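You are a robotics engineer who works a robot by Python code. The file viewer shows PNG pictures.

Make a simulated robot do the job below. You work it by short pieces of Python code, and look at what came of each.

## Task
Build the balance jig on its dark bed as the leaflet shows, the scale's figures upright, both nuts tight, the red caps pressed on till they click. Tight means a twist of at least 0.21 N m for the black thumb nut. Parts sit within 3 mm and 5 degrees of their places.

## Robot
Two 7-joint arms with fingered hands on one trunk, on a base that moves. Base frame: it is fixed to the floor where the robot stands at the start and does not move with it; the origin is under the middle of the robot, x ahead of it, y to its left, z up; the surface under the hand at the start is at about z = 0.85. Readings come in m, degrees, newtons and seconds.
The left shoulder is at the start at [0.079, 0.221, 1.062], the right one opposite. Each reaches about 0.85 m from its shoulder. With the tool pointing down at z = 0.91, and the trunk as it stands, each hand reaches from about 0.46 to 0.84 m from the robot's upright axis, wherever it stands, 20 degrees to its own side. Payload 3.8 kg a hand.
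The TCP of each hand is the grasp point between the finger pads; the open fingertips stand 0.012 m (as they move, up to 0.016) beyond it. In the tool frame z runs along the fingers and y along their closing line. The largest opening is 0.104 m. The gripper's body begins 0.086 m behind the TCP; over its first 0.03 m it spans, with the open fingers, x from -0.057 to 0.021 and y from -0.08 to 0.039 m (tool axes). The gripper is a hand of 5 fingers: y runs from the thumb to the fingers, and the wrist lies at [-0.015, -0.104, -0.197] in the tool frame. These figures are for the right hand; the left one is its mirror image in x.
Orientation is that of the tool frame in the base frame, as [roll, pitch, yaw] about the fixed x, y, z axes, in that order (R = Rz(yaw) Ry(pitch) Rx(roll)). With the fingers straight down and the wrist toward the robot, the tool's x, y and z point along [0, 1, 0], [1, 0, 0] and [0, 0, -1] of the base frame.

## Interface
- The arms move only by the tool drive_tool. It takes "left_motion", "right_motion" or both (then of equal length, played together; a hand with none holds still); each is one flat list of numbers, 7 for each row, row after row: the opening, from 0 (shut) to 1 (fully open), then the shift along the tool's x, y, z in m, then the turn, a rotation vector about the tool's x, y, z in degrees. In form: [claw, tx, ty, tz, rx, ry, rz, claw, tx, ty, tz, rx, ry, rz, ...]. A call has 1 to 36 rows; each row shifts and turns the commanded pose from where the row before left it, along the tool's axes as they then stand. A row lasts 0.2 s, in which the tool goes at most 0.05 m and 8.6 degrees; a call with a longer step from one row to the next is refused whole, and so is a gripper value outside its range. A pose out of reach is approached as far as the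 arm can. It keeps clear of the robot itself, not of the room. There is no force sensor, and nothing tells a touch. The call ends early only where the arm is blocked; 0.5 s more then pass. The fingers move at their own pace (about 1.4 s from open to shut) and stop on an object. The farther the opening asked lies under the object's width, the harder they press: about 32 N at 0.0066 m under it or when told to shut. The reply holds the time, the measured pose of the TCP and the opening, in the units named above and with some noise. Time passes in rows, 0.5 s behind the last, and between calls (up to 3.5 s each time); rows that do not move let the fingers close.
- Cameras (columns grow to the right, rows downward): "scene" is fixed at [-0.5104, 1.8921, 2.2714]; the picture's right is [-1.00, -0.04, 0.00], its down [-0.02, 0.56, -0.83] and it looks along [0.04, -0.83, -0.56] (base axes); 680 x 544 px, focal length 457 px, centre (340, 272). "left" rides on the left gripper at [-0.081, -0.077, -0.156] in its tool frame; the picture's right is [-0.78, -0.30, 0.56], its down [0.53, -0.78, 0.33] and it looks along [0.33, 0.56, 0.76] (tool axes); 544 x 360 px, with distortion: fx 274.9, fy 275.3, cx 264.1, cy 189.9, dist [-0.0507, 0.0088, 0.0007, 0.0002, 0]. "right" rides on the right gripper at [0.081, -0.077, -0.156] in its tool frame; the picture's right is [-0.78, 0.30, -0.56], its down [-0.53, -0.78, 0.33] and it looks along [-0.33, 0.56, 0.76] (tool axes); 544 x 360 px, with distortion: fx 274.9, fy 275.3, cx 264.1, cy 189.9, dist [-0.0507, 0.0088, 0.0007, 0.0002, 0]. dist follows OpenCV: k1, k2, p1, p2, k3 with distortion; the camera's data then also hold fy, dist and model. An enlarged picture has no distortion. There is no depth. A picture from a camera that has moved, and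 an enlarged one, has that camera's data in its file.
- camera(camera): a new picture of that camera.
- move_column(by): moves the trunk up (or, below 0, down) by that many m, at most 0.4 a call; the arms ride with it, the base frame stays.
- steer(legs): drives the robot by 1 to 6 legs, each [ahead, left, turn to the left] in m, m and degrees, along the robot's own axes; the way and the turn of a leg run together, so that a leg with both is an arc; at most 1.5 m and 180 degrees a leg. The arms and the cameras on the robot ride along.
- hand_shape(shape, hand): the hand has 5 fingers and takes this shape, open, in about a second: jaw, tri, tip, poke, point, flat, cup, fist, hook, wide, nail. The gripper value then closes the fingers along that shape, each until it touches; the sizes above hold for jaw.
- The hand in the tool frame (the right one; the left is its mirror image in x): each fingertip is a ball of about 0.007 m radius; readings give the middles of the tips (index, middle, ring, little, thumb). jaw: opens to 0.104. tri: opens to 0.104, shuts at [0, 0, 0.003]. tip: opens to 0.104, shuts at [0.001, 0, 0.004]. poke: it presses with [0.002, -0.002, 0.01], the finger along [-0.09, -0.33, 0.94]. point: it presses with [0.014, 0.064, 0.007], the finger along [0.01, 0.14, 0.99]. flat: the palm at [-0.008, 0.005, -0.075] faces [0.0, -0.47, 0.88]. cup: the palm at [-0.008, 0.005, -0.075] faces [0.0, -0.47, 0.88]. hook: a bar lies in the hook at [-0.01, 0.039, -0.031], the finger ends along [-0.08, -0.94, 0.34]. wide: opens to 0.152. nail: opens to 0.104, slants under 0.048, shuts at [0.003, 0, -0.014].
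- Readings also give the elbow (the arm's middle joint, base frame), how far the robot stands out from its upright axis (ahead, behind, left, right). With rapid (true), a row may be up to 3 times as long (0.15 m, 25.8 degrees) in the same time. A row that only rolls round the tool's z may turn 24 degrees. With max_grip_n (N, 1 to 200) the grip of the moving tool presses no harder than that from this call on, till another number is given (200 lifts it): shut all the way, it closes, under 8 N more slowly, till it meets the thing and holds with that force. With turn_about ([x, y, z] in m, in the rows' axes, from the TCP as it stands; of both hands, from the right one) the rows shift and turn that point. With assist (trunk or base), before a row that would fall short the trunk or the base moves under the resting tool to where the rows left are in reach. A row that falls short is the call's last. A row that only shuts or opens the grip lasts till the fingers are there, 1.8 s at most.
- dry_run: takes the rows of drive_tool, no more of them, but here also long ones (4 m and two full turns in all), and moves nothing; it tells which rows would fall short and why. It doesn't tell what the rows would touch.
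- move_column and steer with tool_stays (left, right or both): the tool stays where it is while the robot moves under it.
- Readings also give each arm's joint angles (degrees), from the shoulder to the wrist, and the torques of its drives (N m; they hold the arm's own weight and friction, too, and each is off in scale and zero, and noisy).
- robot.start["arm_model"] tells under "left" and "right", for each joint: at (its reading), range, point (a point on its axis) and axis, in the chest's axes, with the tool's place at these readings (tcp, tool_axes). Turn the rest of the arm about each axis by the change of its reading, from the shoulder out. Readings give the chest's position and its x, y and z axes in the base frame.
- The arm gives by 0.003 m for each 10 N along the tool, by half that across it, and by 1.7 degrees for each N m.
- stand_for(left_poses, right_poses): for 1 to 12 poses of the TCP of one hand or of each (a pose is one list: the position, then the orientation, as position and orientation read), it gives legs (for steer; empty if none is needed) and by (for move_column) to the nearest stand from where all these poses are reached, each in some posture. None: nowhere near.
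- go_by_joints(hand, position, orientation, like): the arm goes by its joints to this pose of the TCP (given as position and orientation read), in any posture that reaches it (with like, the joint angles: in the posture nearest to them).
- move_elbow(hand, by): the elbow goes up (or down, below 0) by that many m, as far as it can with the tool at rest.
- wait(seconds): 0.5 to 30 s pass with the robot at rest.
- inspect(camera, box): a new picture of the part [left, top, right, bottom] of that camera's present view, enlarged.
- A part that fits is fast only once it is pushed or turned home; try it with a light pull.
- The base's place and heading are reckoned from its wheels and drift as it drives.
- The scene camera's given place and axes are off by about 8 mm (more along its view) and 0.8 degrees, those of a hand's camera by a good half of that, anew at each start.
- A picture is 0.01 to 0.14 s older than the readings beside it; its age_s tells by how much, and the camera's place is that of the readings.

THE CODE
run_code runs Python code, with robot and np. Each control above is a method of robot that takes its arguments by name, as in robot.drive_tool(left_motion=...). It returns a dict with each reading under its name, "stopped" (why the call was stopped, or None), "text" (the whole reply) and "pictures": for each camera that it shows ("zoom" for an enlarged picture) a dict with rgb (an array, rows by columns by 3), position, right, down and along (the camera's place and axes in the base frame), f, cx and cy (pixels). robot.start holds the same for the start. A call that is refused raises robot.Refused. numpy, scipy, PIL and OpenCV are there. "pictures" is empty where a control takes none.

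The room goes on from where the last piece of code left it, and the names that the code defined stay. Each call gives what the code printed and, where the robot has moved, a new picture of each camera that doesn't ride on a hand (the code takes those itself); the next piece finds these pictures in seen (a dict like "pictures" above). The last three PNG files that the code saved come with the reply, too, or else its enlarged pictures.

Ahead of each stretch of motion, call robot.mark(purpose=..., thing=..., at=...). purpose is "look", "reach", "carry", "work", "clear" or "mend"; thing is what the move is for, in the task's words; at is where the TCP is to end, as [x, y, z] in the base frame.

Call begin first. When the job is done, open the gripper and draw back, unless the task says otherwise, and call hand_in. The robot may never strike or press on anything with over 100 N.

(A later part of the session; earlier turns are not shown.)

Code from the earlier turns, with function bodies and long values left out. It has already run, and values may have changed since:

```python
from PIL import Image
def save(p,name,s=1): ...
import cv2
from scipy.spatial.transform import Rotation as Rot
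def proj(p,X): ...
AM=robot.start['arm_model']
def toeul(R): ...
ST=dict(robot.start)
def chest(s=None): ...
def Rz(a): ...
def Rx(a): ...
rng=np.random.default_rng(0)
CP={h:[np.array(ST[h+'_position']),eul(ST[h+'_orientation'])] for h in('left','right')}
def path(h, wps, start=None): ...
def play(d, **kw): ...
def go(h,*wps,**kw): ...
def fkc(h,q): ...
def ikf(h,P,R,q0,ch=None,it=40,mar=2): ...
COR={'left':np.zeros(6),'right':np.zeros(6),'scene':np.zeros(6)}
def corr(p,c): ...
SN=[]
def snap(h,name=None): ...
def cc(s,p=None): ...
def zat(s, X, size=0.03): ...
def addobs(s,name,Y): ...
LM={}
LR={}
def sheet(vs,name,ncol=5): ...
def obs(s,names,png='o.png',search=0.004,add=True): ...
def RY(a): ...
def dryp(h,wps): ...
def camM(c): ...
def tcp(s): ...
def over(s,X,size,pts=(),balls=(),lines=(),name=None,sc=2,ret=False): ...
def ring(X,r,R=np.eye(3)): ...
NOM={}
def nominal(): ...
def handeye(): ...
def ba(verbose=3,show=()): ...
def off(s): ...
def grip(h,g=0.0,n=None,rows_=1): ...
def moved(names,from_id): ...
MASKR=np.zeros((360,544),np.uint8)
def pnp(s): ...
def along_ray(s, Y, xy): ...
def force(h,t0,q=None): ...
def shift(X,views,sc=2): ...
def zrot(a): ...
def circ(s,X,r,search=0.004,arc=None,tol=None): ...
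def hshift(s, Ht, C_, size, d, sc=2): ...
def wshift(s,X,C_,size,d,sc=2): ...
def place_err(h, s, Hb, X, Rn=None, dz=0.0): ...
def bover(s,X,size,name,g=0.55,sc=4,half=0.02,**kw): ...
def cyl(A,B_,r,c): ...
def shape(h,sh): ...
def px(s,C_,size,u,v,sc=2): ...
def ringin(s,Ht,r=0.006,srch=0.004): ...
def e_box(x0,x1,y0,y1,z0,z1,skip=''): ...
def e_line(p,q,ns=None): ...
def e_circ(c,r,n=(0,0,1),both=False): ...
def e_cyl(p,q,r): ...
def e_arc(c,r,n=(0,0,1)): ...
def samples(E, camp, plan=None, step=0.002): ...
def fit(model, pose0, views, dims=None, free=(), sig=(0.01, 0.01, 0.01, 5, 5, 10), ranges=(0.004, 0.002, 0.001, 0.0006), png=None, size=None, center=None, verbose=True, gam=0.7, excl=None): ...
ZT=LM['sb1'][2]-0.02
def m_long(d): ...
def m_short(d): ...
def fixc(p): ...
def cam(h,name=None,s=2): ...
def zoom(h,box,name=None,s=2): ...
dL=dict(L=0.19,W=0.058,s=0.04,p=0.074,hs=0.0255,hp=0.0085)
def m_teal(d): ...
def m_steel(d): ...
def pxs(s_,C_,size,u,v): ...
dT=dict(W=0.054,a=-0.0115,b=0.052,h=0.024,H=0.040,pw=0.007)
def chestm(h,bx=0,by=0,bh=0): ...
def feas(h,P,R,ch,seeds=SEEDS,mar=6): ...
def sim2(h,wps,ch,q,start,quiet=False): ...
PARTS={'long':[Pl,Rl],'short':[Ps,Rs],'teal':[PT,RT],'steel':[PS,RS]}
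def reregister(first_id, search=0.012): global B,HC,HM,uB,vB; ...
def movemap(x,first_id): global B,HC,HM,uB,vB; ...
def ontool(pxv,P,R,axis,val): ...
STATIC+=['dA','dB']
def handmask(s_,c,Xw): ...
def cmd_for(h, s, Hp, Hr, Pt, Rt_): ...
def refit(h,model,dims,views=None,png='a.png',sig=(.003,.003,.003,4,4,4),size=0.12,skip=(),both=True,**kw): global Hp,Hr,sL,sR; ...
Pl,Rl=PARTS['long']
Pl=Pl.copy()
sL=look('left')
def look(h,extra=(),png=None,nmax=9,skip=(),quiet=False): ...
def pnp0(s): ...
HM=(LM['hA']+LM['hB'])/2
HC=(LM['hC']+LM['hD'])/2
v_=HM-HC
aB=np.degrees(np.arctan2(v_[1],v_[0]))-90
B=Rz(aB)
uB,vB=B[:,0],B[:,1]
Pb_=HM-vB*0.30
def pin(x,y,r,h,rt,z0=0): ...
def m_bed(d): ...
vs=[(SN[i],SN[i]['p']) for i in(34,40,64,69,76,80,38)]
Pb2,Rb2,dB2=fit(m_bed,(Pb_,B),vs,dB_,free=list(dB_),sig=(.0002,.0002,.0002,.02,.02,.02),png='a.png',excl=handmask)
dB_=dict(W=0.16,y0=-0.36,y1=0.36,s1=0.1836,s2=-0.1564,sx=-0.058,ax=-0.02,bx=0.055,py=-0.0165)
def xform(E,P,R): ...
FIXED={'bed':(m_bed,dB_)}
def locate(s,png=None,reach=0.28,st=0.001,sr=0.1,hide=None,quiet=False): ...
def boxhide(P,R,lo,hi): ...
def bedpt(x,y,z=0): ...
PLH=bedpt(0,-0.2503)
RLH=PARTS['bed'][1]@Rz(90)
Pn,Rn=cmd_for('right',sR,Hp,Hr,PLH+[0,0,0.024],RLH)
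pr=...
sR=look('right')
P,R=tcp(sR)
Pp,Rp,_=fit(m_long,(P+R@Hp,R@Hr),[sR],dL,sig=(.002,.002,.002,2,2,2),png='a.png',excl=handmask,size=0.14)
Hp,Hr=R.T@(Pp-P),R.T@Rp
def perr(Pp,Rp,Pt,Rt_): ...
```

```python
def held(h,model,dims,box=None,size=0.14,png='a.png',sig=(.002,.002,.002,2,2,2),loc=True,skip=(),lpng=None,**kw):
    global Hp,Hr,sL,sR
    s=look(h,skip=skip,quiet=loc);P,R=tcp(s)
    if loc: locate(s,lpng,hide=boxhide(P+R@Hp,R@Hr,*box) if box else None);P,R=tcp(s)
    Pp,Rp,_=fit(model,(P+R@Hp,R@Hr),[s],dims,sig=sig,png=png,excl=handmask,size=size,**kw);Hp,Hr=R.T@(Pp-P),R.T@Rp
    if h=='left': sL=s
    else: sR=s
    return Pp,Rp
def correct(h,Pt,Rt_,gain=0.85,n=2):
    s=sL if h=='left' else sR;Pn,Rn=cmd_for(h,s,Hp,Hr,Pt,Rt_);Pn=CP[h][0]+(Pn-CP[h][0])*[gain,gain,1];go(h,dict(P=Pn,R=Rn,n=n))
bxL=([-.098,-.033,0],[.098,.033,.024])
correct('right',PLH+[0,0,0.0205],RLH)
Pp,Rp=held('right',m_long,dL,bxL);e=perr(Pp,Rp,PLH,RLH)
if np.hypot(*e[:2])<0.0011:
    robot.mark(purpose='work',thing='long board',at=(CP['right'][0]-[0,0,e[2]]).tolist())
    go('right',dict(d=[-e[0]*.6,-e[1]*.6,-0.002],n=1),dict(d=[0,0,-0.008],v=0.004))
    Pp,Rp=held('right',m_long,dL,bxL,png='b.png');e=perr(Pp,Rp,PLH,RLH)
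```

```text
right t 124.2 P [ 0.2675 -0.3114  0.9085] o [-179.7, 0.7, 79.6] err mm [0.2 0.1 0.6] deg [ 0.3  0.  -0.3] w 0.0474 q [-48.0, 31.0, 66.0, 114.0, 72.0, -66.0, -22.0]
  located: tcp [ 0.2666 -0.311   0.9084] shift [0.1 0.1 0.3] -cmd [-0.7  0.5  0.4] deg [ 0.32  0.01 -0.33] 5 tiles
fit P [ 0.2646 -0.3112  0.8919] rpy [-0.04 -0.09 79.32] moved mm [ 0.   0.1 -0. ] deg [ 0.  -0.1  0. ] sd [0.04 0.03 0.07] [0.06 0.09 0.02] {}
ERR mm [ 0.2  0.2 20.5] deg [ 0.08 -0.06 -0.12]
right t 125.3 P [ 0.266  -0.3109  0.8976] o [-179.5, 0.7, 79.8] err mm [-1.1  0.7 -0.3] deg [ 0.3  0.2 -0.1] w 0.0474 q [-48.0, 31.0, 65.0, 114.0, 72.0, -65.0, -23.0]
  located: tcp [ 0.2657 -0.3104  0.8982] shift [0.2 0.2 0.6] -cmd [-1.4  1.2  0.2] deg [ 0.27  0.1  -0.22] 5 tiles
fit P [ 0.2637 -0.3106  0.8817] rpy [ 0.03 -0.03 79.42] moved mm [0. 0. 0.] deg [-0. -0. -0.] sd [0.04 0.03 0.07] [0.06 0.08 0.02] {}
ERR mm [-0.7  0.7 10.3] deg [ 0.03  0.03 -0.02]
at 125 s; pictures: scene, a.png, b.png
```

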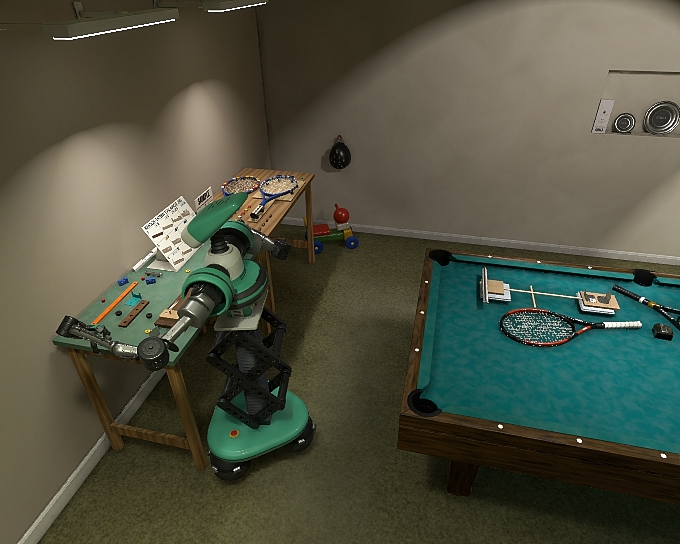

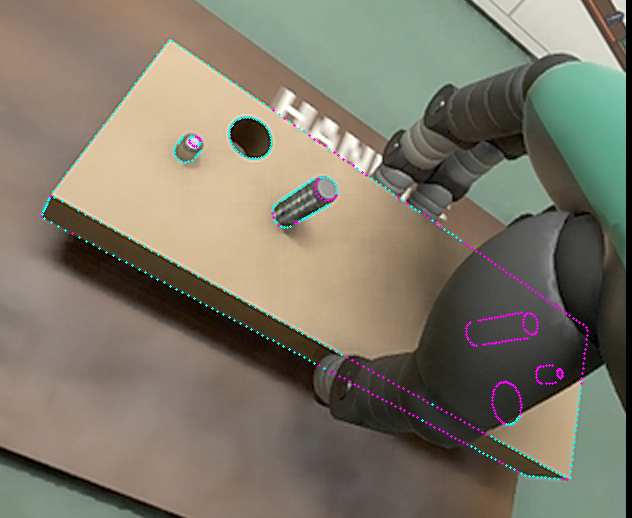

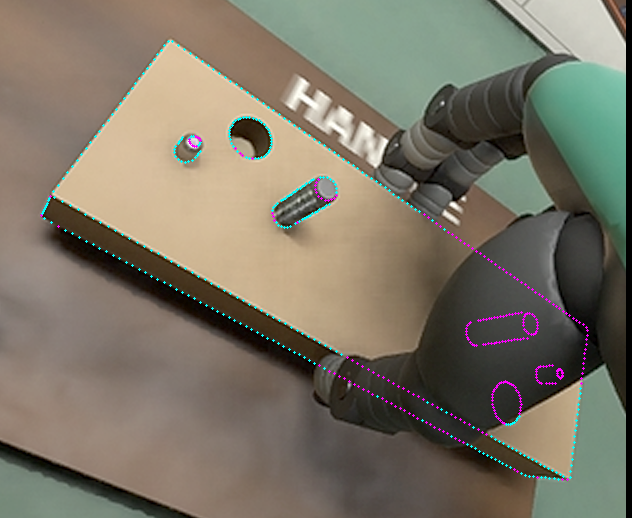

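```python
go('right',dict(d=[0.0004,-0.0004,-0.0135],v=0.004),dict(n=1))
Pp,Rp=held('right',m_long,dL,bxL,png='b.png');e=perr(Pp,Rp,PLH,RLH)
PARTS['long']=[Pp.copy(),Rp.copy()]
PT,RT=PARTS['teal'];PS,RS=PARTS['steel'];aT=toeul(RT)[2];aSt=toeul(RS)[2];aB=toeul(PARTS['bed'][1])[2]
teP=PT+RT@[-0.013,0,0.022];stP=PS+RS@[-0.013,0,0.05]
teH=Pp+Rp@[0.087,0,0.042];stH=Pp+Rp@[-0.087,0,0.07]
def allpost(h,P,R,n=60,ch=None):
    out=[];rg=np.array(AM[h]['range'])
    for i in range(n):
        q,e=ikf(h,P,R,rng.uniform(rg[:,0],rg[:,1]),ch,40,1)
        if e<5e-4:
            m=np.minimum(q-rg[:,0],rg[:,1]-q).min();c,C=ch or chest();el=C@fkc(h,np.radians(q))[2][3]+c;out.append((m,q,el))
    out.sort(key=lambda x:-x[0]);sel=[]
    for m,q,el in out:
        if all(np.abs(q-q2).max()>45 for _,q2,_ in sel): sel.append((m,q,el))
    for m,q,el in sel[:5]: print('    m%.0f'%m,q.round().astype(int).tolist(),'elbow',el.round(2))
for n,P_,ps in[('teP thumb-in',teP,aT-180),('teH thumb-in',teH,aB+90),('teP fing-in',teP,aT),('teH fing-in',teH,aB-90),('stP thumb-in',stP,aSt-180),('stH thumb-in',stH,aB-90),('stP fing-in',stP,aSt),('stH fing-in',stH,aB+90)]:
    print(n,round(ps));allpost('right',P_,RY(ps))
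```

```text
right t 126.5 P [ 0.2669 -0.3102  0.8881] o [-179.8, 0.7, 79.7] err mm [-0.6  1.8  3.7] deg [ 0.3 -0.1 -0.2] w 0.0477 q [-47.0, 30.0, 63.0, 112.0, 71.0, -64.0, -24.0]
  located: tcp [ 0.2666 -0.3106  0.8878] shift [ 0.5  0.2 -0.1] -cmd [-0.9  1.3  3.3] deg [ 0.2  -0.07 -0.19] 5 tiles
fit P [ 0.2645 -0.3109  0.8717] rpy [-0.    0.06 79.46] moved mm [-0.1 -0.1  0.4] deg [-0.   0.2  0. ] sd [0.07 0.04 0.08] [0.08 0.11 0.03] {}
ERR mm [0.1 0.4 0.3] deg [-0.06  0.01  0.02]
teP thumb-in -105
    m19 [90, 10, -116, 42, 82, -96, 137] elbow [0.36 0.03 1.18]
    m18 [88, 11, -112, 42, -102, 97, -43] elbow [0.36 0.03 1.17]
    m8 [58, -15, 12, 42, -54, -105, 102] elbow [0.32 0.13 1.07]
    m8 [58, -15, 12, 42, 125, 104, -78] elbow [0.32 0.13 1.07]
teH thumb-in 79
    m35 [69, 112, -91, 99, -45, 72, 70] elbow [-0.   -0.22  1.25]
    m34 [82, 113, -100, 98, 130, -76, -106] elbow [-0.01 -0.22  1.23]
    m29 [17, 118, -61, 99, -17, 62, 52] elbow [ 0.06 -0.21  1.33]
    m26 [120, 22, 121, 99, 63, 86, -3] elbow [ 0.31 -0.08  1.32]
    m22 [128, 122, -124, 98, -71, 93, 83] elbow [-0.03 -0.2   1.13]
teP fing-in 75
    m52 [78, 39, -88, 54, -59, 62, 106] elbow [ 0.31 -0.1   1.15]
    m43 [64, 36, -57, 54, 97, -72, -71] elbow [ 0.3  -0.09  1.1 ]
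    m36 [57, 30, -39, 54, -98, 79, 109] elbow [ 0.3  -0.07  1.08]
    m31 [85, 39, -102, 54, 133, -58, -78] elbow [ 0.31 -0.1   1.17]
    m14 [54, -2, 28, 54, 15, -101, -90] elbow [0.31 0.05 1.05]
teH fing-in -101
    m9 [8, 124, -44, 135, -118, 68, -32] elbow [ 0.09 -0.2   1.36]
    m9 [95, 113, -112, 135, -136, 97, -53] elbow [-0.01 -0.22  1.2 ]
    m9 [3, -6, 41, 135, 144, 105, -139] elbow [0.09 0.07 0.92]
    m9 [29, 115, -58, 135, 57, -79, 141] elbow [ 0.04 -0.22  1.31]
    m9 [130, -9, 137, 135, -24, -5, -75] elbow [0.32 0.08 1.37]
stP thumb-in -25
    m21 [103, -2, -116, 105, -115, 88, -43] elbow [0.36 0.09 1.25]
    m16 [113, -7, -123, 105, 73, -79, 140] elbow [0.35 0.12 1.29]
    m5 [10, -18, -49, 105, -45, -105, 56] elbow [0.12 0.17 0.95]
    m1 [65, 6, -87, 105, 28, -114, 112] elbow [0.33 0.05 1.07]
    m1 [5, -22, -46, 105, 130, 101, -127] elbow [0.1  0.19 0.95]
stH thumb-in -101
    m29 [40, 6, 73, 111, -44, -85, 7] elbow [0.25 0.   0.99]
    m26 [68, 121, -88, 111, 56, -71, 105] elbow [-0.04 -0.21  1.27]
    m26 [93, 3, 102, 111, -72, -44, -21] elbow [0.36 0.01 1.2 ]
    m26 [82, 121, -96, 111, -128, 77, -79] elbow [-0.05 -0.21  1.24]
    m26 [139, 22, 121, 111, -137, -1, 7] elbow [ 0.27 -0.08  1.39]
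stP fing-in 155
    m30 [80, 9, -90, 73, -66, 85, 86] elbow [0.36 0.04 1.14]
    m29 [78, 9, -88, 73, 112, -86, -93] elbow [0.35 0.04 1.13]
stH fing-in 79
    m22 [-31, 112, -44, 48, 9, 93, 27] elbow [ 0.14 -0.22  1.28]
    m18 [43, 98, -71, 48, 143, -97, -135] elbow [ 0.07 -0.24  1.23]
    m17 [133, 61, 130, 49, 29, 96, 18] elbow [ 0.18 -0.21  1.28]
    m15 [73, 97, -92, 48, -45, 100, 48] elbow [ 0.07 -0.24  1.22]
    m13 [98, 98, -110, 48, 129, -102, -130] elbow [ 0.06 -0.24  1.2 ]
at 126 s; pictures: scene, b.png
```

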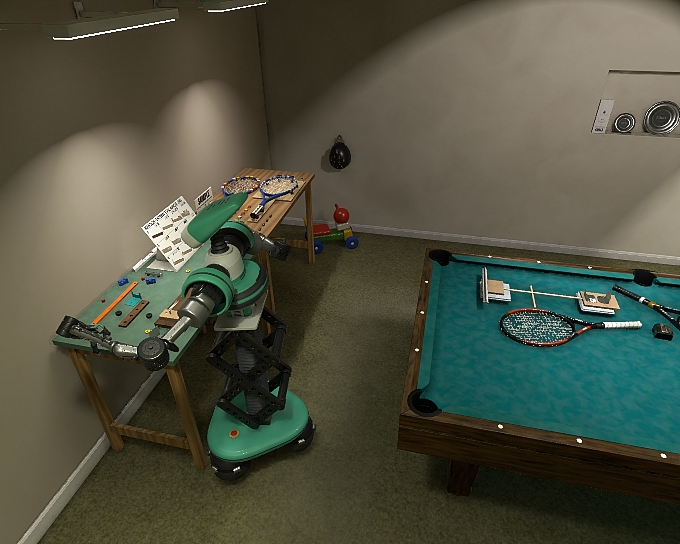

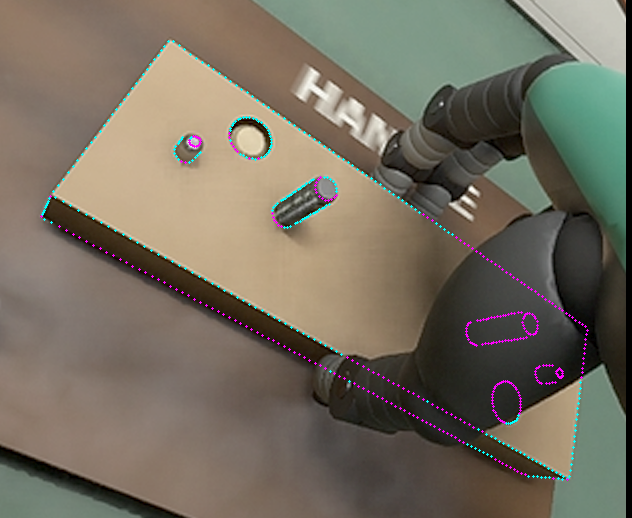

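```python
print(ST['right_elbow'])
def turnpath(pts):
    # pts: [(P,psi),...] -> waypoints with at most 60 degrees between them
    out=[]
    for (P0,a0),(P1,a1) in zip(pts[:-1],pts[1:]):
        n=int(max(abs(a1-a0)/30,np.linalg.norm(np.array(P1)-P0)/0.12))+1
        out+=[(np.array(P0)+(np.array(P1)-P0)*t,RY(a0+(a1-a0)*t)) for t in np.arange(1,n+1)/n]
    return out
P0=CP['right'][0];up=np.array([0,0,0.06])
for nm,a1,a2,Pk,Hk in[('teal thumb-in',aT-180,aB+90,teP,teH),('teal fing-in',aT,aB-90,teP,teH),('steel thumb-in',aSt-180,aB-90,stP,stH),('steel fing-in',aSt,aB+90,stP,stH)]:
    w=turnpath([(P0,-10.5),(P0+up,-10.5),(Pk+up,a1),(Pk,a1),(Pk+up,a1),(Hk+up*.6,a2),(Hk,a2)]);print(nm,len(w));dryp('right',w)
```

```text
[-0.103, -0.113, 1.0549]
teal thumb-in 16
right every row is in reach
right 
teal fing-in 15
right every row is in reach
right 
steel thumb-in 17
right right hand would fall short: row 3, 4, 5, 6, 7, 8, 9, 10, 11, 12, 13, 14, 15 (row 3: joint 4 at its end (1 is at the shoulder); short by 0.07 m and 2.0 degrees; another posture of the arm reaches the last pose; with assist the robot looks for a place from which the rows are in reach)
right 
steel fing-in 17
right every row is in reach
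right
at 126 s; pictures: scene
```

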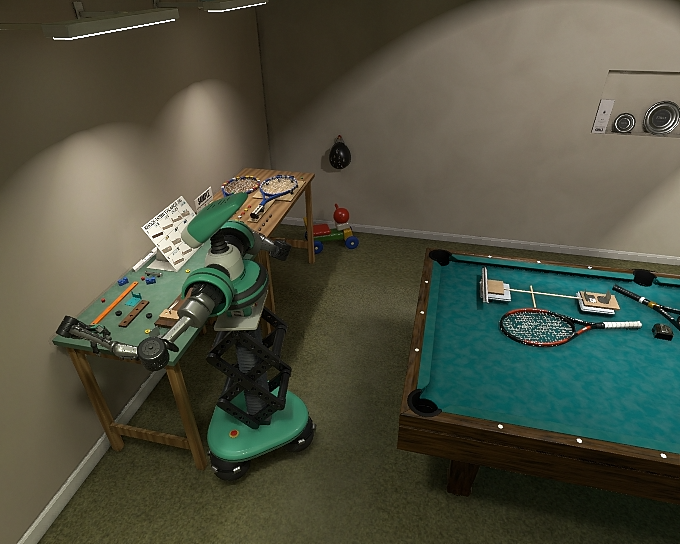

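```python
import inspect as _i
print(teP,stP,teH,stH,aT,aSt,aB)
for k,v in PARTS.items(): print(k,v)
r=robot.camera(camera='scene'); save(r['pictures']['scene'],'sc.png',2)
r=robot.camera(camera='right'); save(r['pictures']['right'],'r.png',2)
r=robot.camera(camera='left'); save(r['pictures']['left'],'l.png',2)
```

```text
[0.6357 0.0532 0.8713] [0.4203 0.3523 0.8992] [ 0.2804 -0.2254  0.9136] [ 0.2486 -0.3964  0.9418] 75.46572095935439 154.84819003795155 -10.558636545837535
long [array([ 0.2645, -0.3109,  0.8717]), array([[ 0.1829, -0.9831,  0.0002],
       [ 0.9831,  0.1829,  0.0011],
       [-0.0011, -0.    ,  1.    ]])]
short [array([0.3644, 0.2293, 0.8717]), array([[ 0.9843,  0.1763, -0.0001],
       [-0.1763,  0.9843,  0.003 ],
       [ 0.0006, -0.0029,  1.    ]])]
teal [array([0.6389, 0.0658, 0.8493]), array([[ 0.251 , -0.968 , -0.0003],
       [ 0.968 ,  0.251 , -0.0015],
       [ 0.0015,  0.0001,  1.    ]])]
steel [array([0.4085, 0.3578, 0.8492]), array([[-0.9052, -0.425 ,  0.0001],
       [ 0.425 , -0.9052,  0.0001],
       [ 0.0001,  0.0002,  1.    ]])]
bed [array([ 0.3102, -0.0653,  0.8713]), array([[ 0.9831,  0.1832,  0.    ],
       [-0.1832,  0.9831, -0.    ],
       [-0.    ,  0.    ,  1.    ]])]
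at 126 s; pictures: sc.png, r.png, l.png
```

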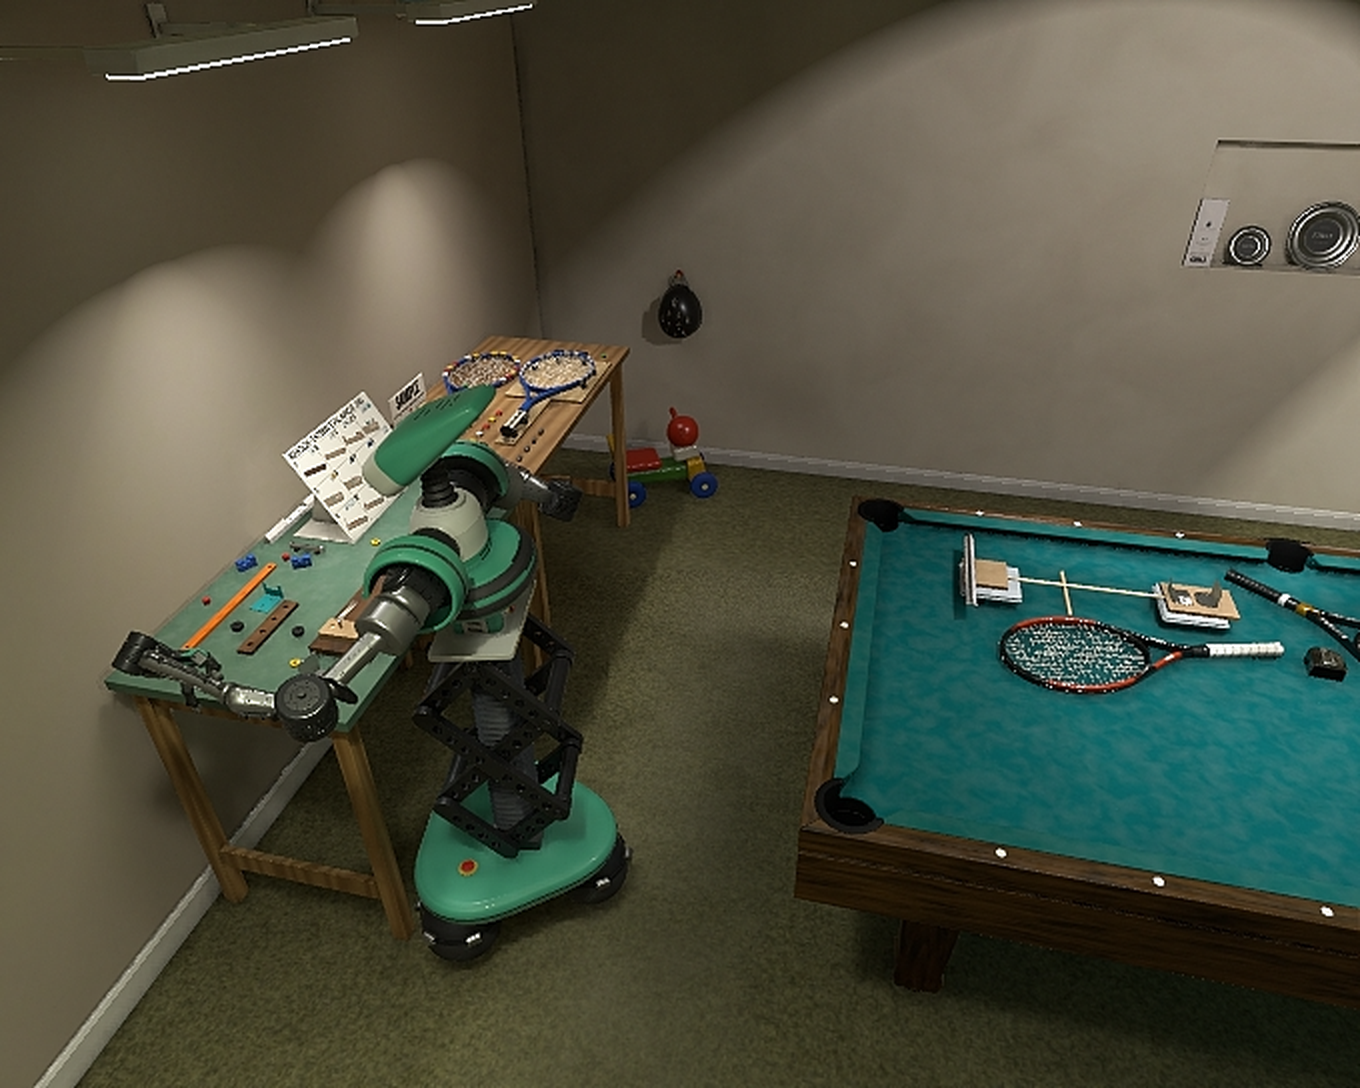

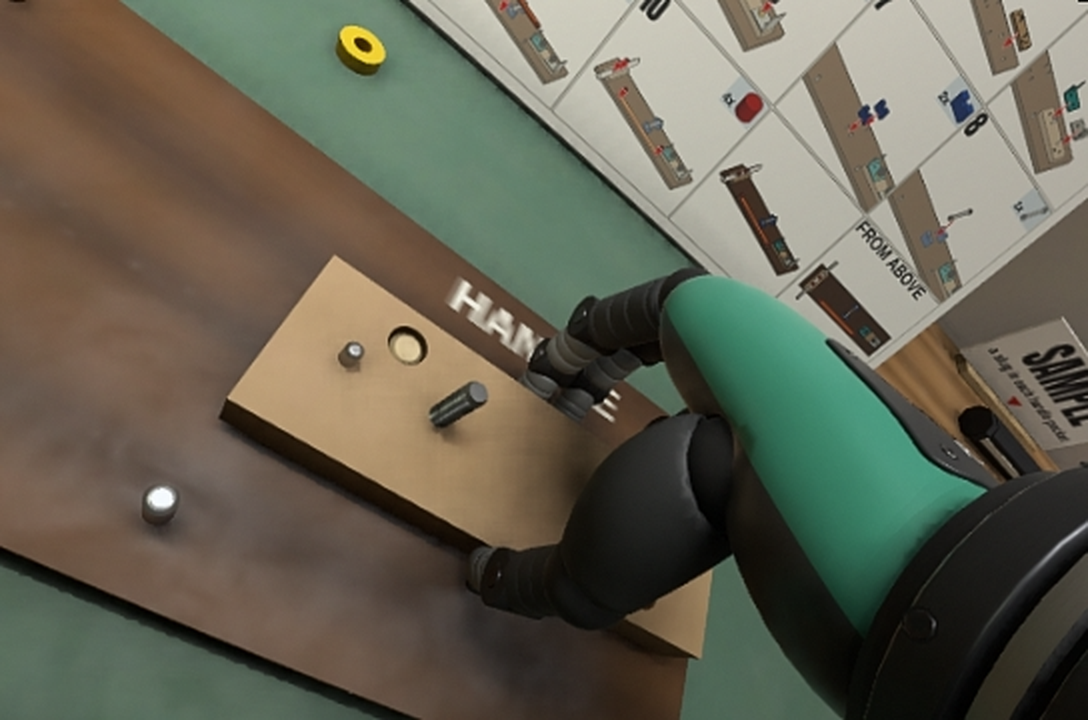

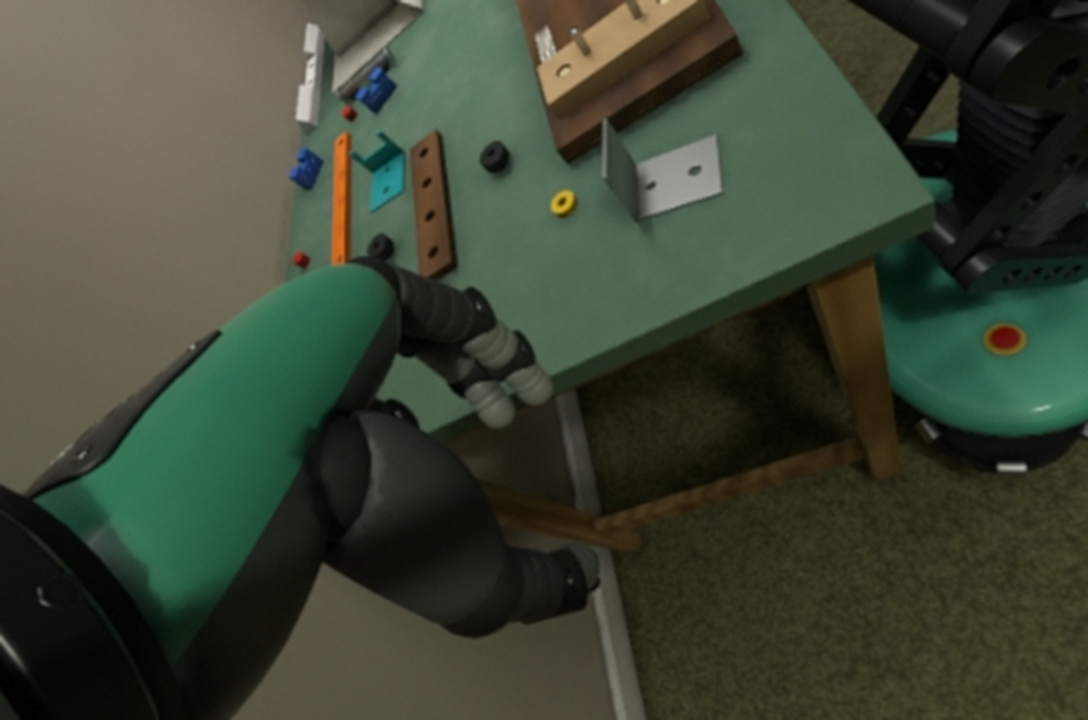

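```python
robot.mark(purpose='clear',thing='long board',at=[0.275,-0.295,0.955])
P0=CP['right'][0].copy()
go('right',dict(P=P0+[0,0,0.002],g=0.72,jump=True,n=2),dict(P=P0+[0,0,0.035],n=2),dict(P=[0.275,-0.295,0.955],R=RY(-14),n=2))
sR=look('right',skip=());locate(sR,'l.png',hide=boxhide(*PARTS['long'],[-0.095,-0.029,0],[0.095,0.029,0.02]))
Pp,Rp,d_=fit(m_long,PARTS['long'],[sR],dL,sig=(.002,.002,.001,1,1,2),png='a.png',excl=handmask,size=0.2)
perr(Pp,Rp,*PARTS['long'])
```

```text
right t 129.0 P [ 0.2734 -0.2927  0.9568] o [179.9, 0.3, 76.1] err mm [-1.6  2.3  1.8] deg [-0.3 -0.   0.1] w 0.0746 q [-45.0, 31.0, 71.0, 121.0, 70.0, -74.0, -13.0]
snap 96 right used {'pS2': 0.0} not [] 
   tcp [ 0.2727 -0.2927  0.9562] -cmd mm [-2.3  2.3  1.2] deg [-0.28 -0.08  0.04] -rd [-0.7 -0.  -0.6]
  located: tcp [ 0.2731 -0.2926  0.9548] shift [ 0.4  0.1 -1.4] -cmd [-1.9  2.4 -0.2] deg [-0.33 -0.09  0.05] 5 tiles
fit P [ 0.2643 -0.3108  0.8721] rpy [ 0.56 -0.17 79.51] moved mm [-0.3  0.1  0.4] deg [0.3 0.5 0.1] sd [0.07 0.08 0.15] [0.12 0.13 0.03] {}
ERR mm [-0.3  0.1  0.4] deg [0.33 0.51 0.05]
at 129 s; pictures: scene, l.png, a.png
```

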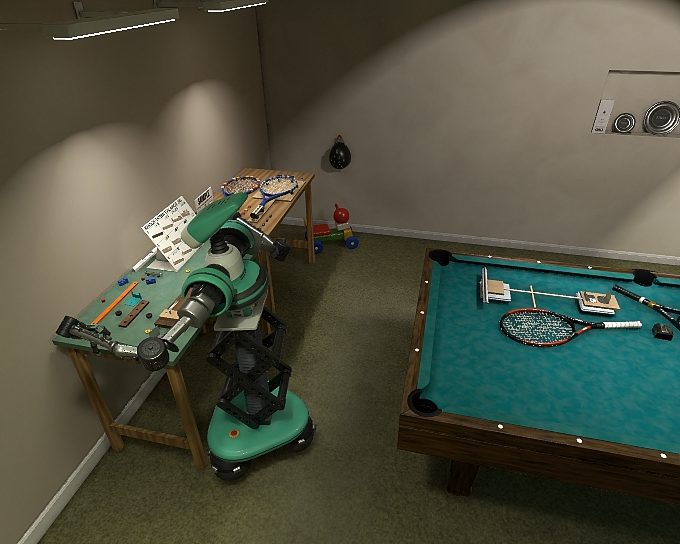

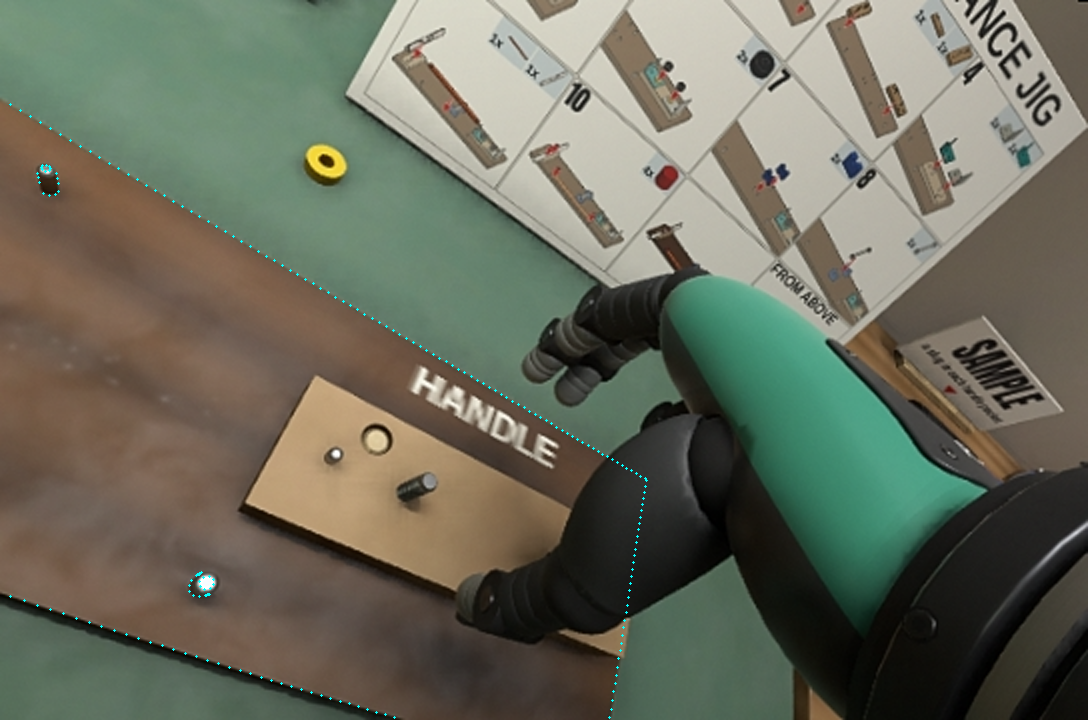

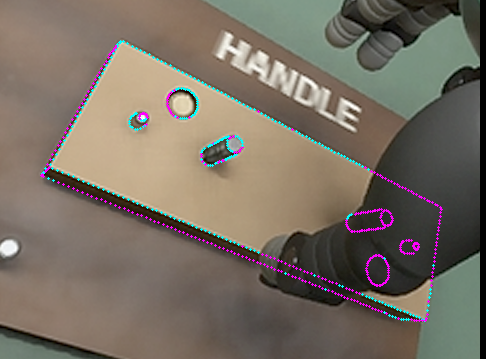

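```python
o=obs(sR,['y2'],png=None)
ims=[]
for b in ([440,50,530,110],[480,45,544,90],[300,5,390,65]):
    t=zoom('right',b);ims.append(cv2.resize(t['rgb'],(816,540),interpolation=cv2.INTER_CUBIC))
Image.fromarray(np.vstack([ims[0],ims[2]])).save('z.png')
dryp('right',turnpath([(CP['right'][0],-14),(teP+[0,0,0.06],aT-180),(teP,aT-180)]))
```

```text
96 y2 [ 0.4523 -0.1981  0.8577] d mm [0.4 0.6] dia 22.0
right every row is in reach
right
at 129 s; pictures: scene, z.png
```

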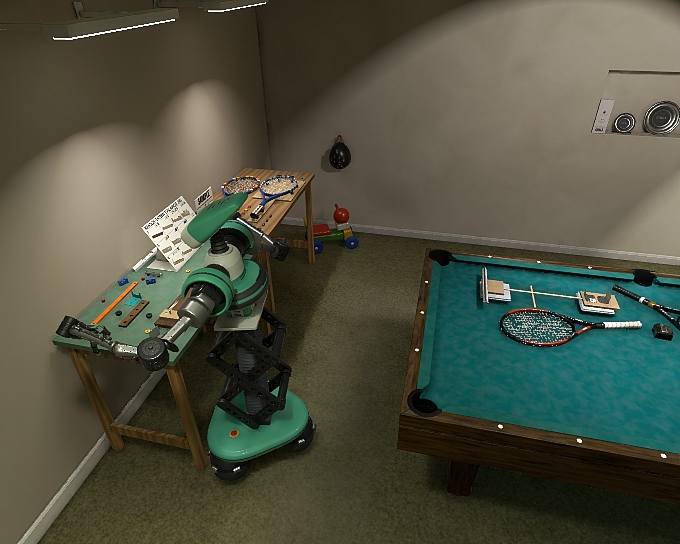

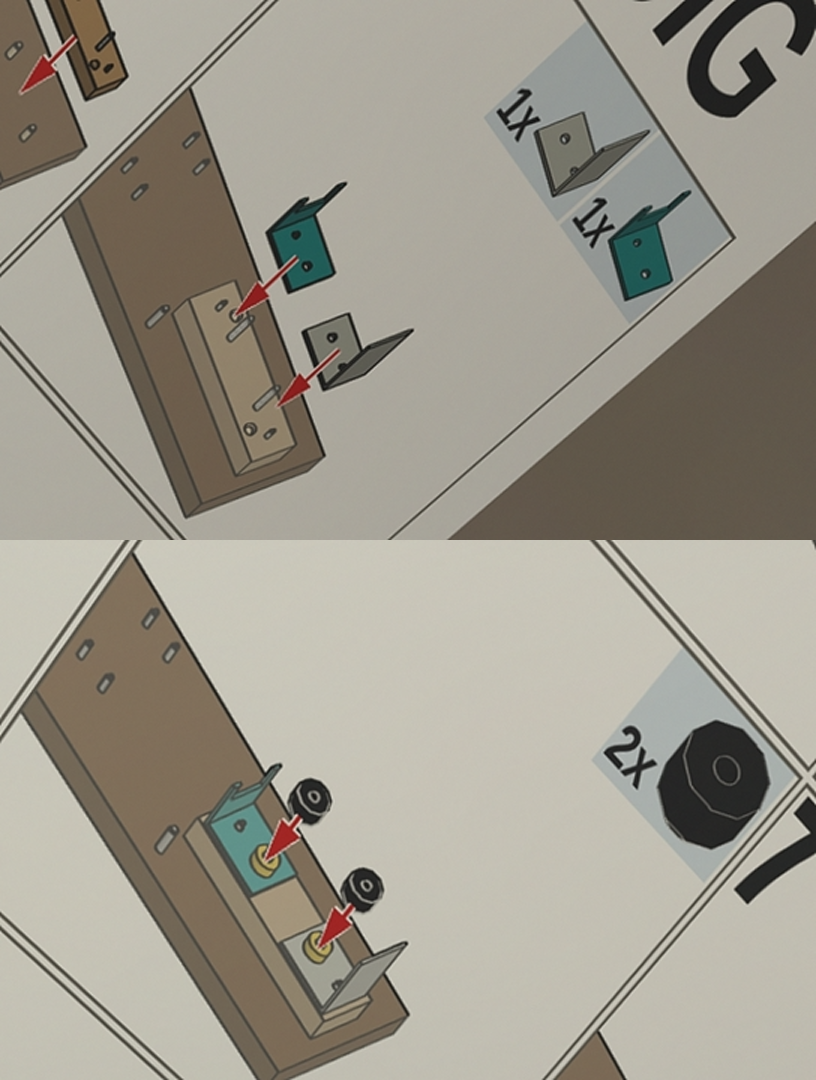

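```python
LM['y2']=o['y2'].copy()
psiT=aT-180
robot.mark(purpose='reach',thing='teal bracket',at=teP.round(3).tolist())
go('right',dict(P=[0.45,-0.10,0.975],R=RY(-60),g=0.45,v=0.045,w=8,ease=False),dict(P=teP+[-0.01,-0.008,0.075],R=RY(psiT),g=0.26,v=0.045,w=8,ease=False),dict(P=teP+[0,0,0.038],n=3))
sR=look('right',png='o.png')
Pp,Rp,d_=fit(m_teal,PARTS['teal'],[sR],dT,sig=(.002,.002,.0005,.3,.3,2),png='a.png',excl=handmask,size=0.1)
perr(Pp,Rp,*PARTS['teal']);save(sR['p'],'r.png',2);print(ST['right_fingertips'])
```

```text
right t 133.0 P [0.6348 0.0526 0.9113] o [179.9, -0.2, -14.6] err mm [-0.9 -0.6  2. ] deg [-0.1 -0.2 -0.1] w 0.0271 q [83.0, 16.0, -88.0, 48.0, 57.0, -109.0, 135.0]
snap 97 right used {'te1': 0.07, 'te2': 0.02, 'sc2': 0.03, 'c3': 0.03} not [] 
   tcp [0.6348 0.0553 0.911 ] -cmd mm [-0.8  2.1  1.7] deg [-0.04 -0.19 -0.  ] -rd [ 0.   2.7 -0.3]
fit P [0.6389 0.0655 0.8497] rpy [-0.07 -0.32 75.89] moved mm [-0.1 -0.3  0.3] deg [ 0.2 -0.1  0.4] sd [0.08 0.04 0.15] [0.12 0.13 0.08] {}
ERR mm [-0.1 -0.3  0.3] deg [ 0.21 -0.13  0.42]
[[0.0088, 0.0213, 0.0045], [-0.0093, 0.0208, 0.005], [-0.0254, -0.0069, -0.0553], [-0.0357, -0.008, -0.0611], [-0.0002, -0.0218, 0.003]]
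at 133 s; pictures: scene, o.png, a.png, r.png
```

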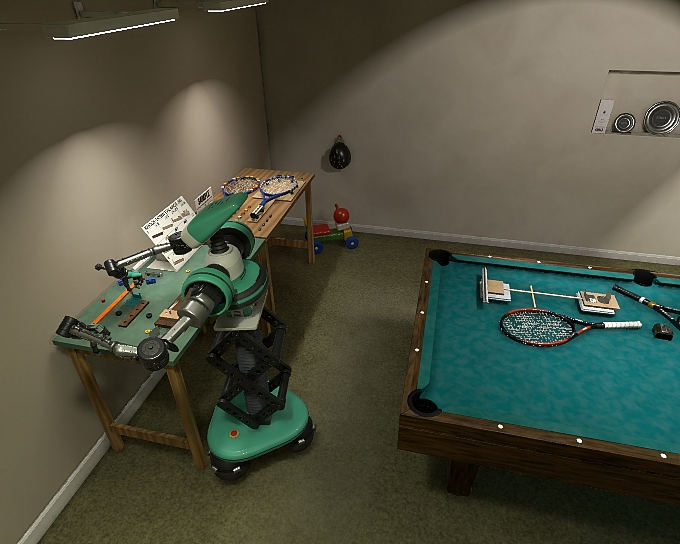

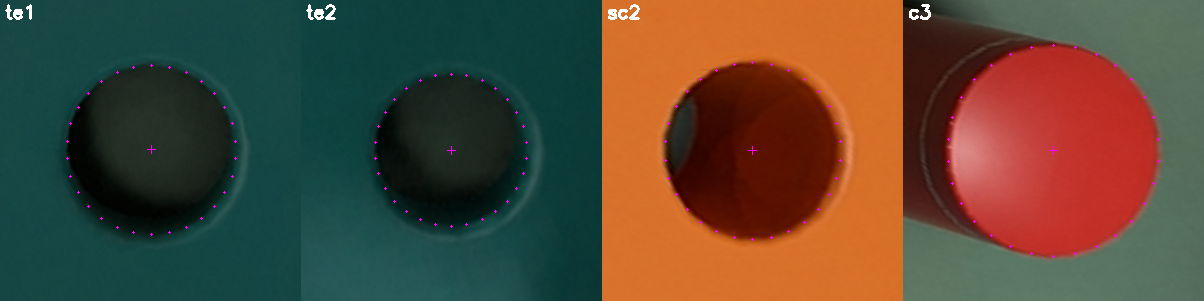

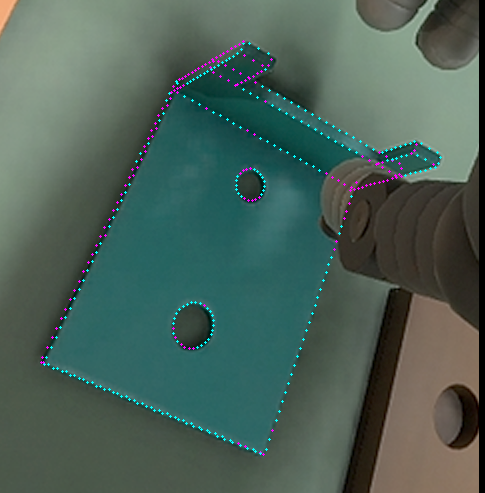

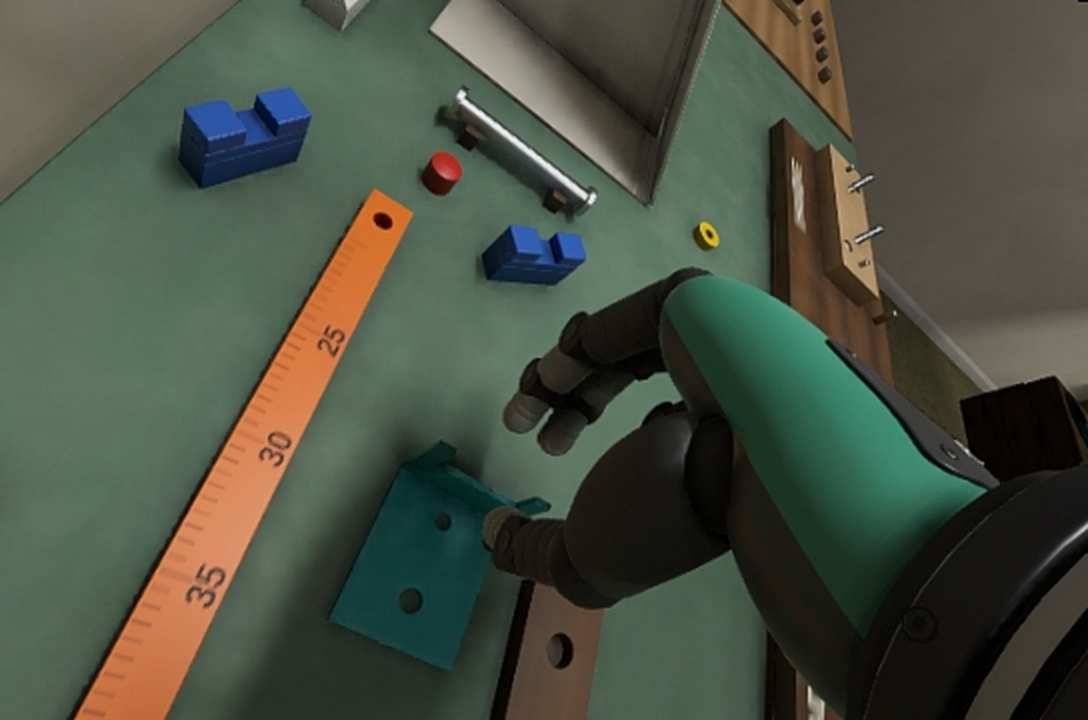

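```python
S_te=sR
PARTS['teal']=[Pp.copy(),Rz(toeul(Rp)[2])];PARTS['teal'][0][2]=ZT
ims=[]
for b in ([76,32,166,92],[222,98,312,158],[214,36,274,76],[254,76,314,116],[200,30,320,110],[140,0,200,40]):
    w=b[2]-b[0]
    if w<91: cx,cy=(b[0]+b[2])/2,max(30,(b[1]+b[3])/2);b=[cx-45.3,cy-30,cx+45.3,cy+30]
    t=zoom('right',b);t['k']=544/(b[2]-b[0]);S_te['z'].append(t);ims.append(t['rgb'])
print([i.shape for i in ims])
ims=[cv2.resize(i,(544,360)) for i in ims]
Image.fromarray(np.vstack([np.hstack(ims[0:2]),np.hstack(ims[2:4]),np.hstack(ims[4:6])])).save('z.png')
dryp('right',turnpath([(CP['right'][0],psiT),(teP,psiT),(teP+[0,0,0.08],psiT),(teH+[0,0,0.06],aB+90),(teH,aB+90)]))
```

```text
[(358, 544, 3), (358, 544, 3), (358, 544, 3), (358, 544, 3), (358, 544, 3), (358, 544, 3)]
right every row is in reach
right
at 133 s; pictures: scene, z.png
```

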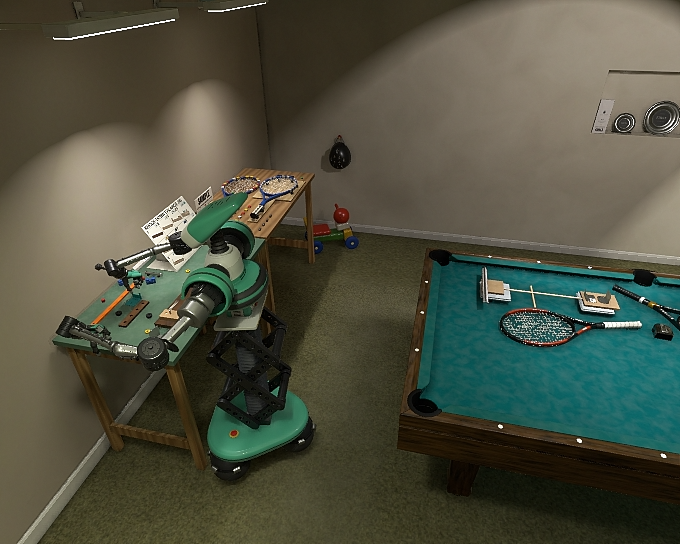

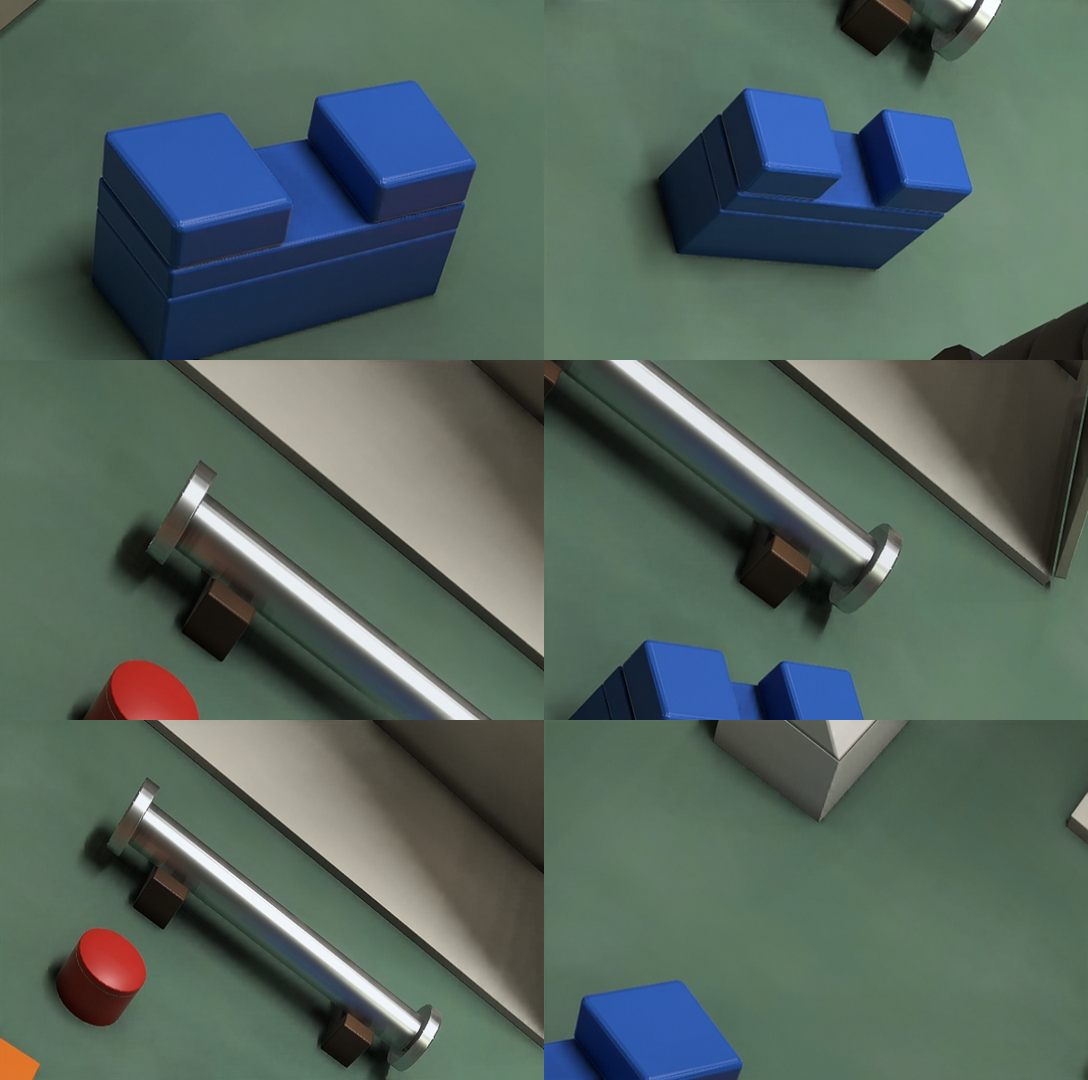

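```python
def grasp_cmd(s,X,Rtrue,Ht):
    # command that brings the tool point Ht to the world point X with the true orientation Rtrue
    P,R=tcp(s);return s['cmd'][0]+(np.array(X)-Rtrue@np.array(Ht)-P),Rtrue@R.T@s['cmd'][1]
Pb,Rb=PARTS['teal'];psiT=toeul(Rb)[2]-180
Pg,Rg=grasp_cmd(sR,Pb+Rb@[-0.013,0,0.0175],RY(psiT)@Rx(-4),[0,-0.0003,0.0037])
print(Pg)
go('right',dict(P=Pg+[0,0,0.012],R=Rg,g=0.2,n=2),dict(P=Pg,g=0.16,n=2))
grip('right',0,30)
for n in('te1','te2'): STATIC.remove(n)
sR=look('right');P,R=tcp(sR);Hp,Hr=R.T@(Pb-P),R.T@Rb
Pp,Rp=held('right',m_teal,dT,size=0.09,loc=False)
perr(Pp,Rp,Pb,Rb);print(Hp,toeul(Hr),ST['right_fingertips'])
```

```text
[0.6365 0.0507 0.8692]
right t 134.3 P [0.6357 0.05   0.8703] o [175.8, 0.1, -14.0] err mm [-0.8 -0.7  1.1] deg [-0.2 -0.   0.1] w 0.0156 q [80.0, 9.0, -91.0, 37.0, 54.0, -105.0, 132.0]
right t 135.8 P [0.6358 0.05   0.87  ] o [175.8, 0.1, -14.0] err mm [-0.7 -0.7  0.8] deg [-0.2 -0.   0.1] w 0.0 q [80.0, 9.0, -91.0, 36.0, 54.0, -105.0, 132.0]
snap 98 right used {'sc2': 0.03, 'c3': 0.02} not [] 
   tcp [0.6357 0.0511 0.8693] -cmd mm [-0.8  0.4  0.1] deg [-0.17 -0.06  0.04] -rd [-0.1  1.1 -0.7]
snap 99 right used {'sc2': 0.03, 'c3': 0.02} not [] 
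   tcp [0.6357 0.0511 0.8693] -cmd mm [-0.8  0.4  0.1] deg [-0.17 -0.06  0.04] -rd [-0.1  1.1 -0.7]
fit P [0.6388 0.0638 0.8501] rpy [-1.49 -0.85 76.59] moved mm [-0.1 -1.8  0.4] deg [ 0.5 -1.6  0.7] sd [0.1  0.06 0.17] [0.19 0.15 0.1 ] {}
ERR mm [-0.1 -1.7  0.4] deg [ 0.47 -1.64  0.69]
[-0.     -0.0143  0.0182] [178.3677   5.0045 -90.6771] [[0.0104, 0.0061, 0.0036], [-0.008, 0.0058, 0.0031], [-0.0249, -0.0063, -0.06], [-0.0361, -0.008, -0.066], [0.0003, -0.0052, 0.0019]]
at 136 s; pictures: scene, a.png
```

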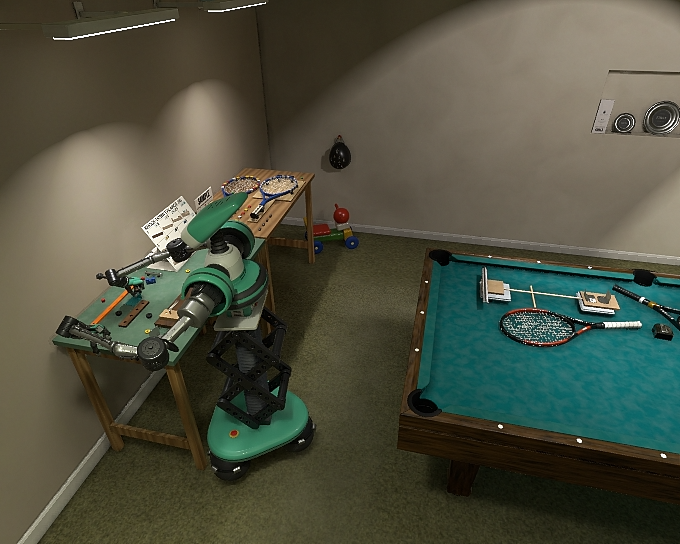

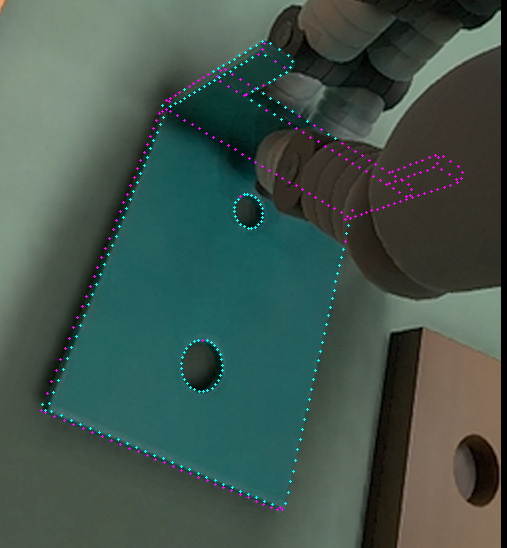

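```python
PL,RL=PARTS['long'];PL=np.array([0.2644,-0.3109,0.8717]);RL=Rz(79.48);PARTS['long']=[PL,RL]
PtT,RtT=PL+RL@[0.074,0,0.02],RL@Rz(180)
robot.mark(purpose='carry',thing='teal bracket',at=(PtT-RtT@Hr.T@Hp).round(3).tolist())
P0=CP['right'][0].copy()
go('right',dict(P=P0+[0,0,0.02],n=2),dict(P=P0+[-0.02,-0.005,0.075],n=2))
Pp,Rp=held('right',m_teal,dT,size=0.09,loc=False,sig=(.002,.002,.002,4,4,3))
print(Hp,toeul(Hr),ST['right_fingertips'])
Rtrue=RtT@Hr.T;print(toeul(Rtrue),PtT-Rtrue@Hp)
```

```text
right t 137.1 P [0.6156 0.0457 0.9444] o [175.8, 0.0, -14.0] err mm [-0.9 -0.   0.2] deg [-0.2 -0.1  0.1] w 0.0 q [86.0, 20.0, -89.0, 57.0, 58.0, -116.0, 137.0]
snap 100 right used {'sc2': 0.05, 'c3': 0.05} not [] 
   tcp [0.6158 0.0466 0.9439] -cmd mm [-0.7  0.8 -0.3] deg [-0.22 -0.1   0.09] -rd [ 0.2  0.9 -0.5]
fit P [0.6184 0.0598 0.9243] rpy [-0.77 -1.64 74.76] moved mm [-0.5  0.7 -0.4] deg [ 1.   0.5 -1.9] sd [0.09 0.07 0.16] [0.2  0.16 0.11] {}
[-0.0007 -0.0149  0.0185] [179.2686   5.8421 -88.7941] [[0.0076, 0.005, 0.0044], [-0.0089, 0.0066, 0.0048], [-0.0246, -0.0043, -0.065], [-0.0365, -0.0064, -0.07], [0.0003, -0.0052, 0.0019]]
[174.1745   0.854  170.6798] [ 0.279  -0.2252  0.9116]
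at 137 s; pictures: scene, a.png
```

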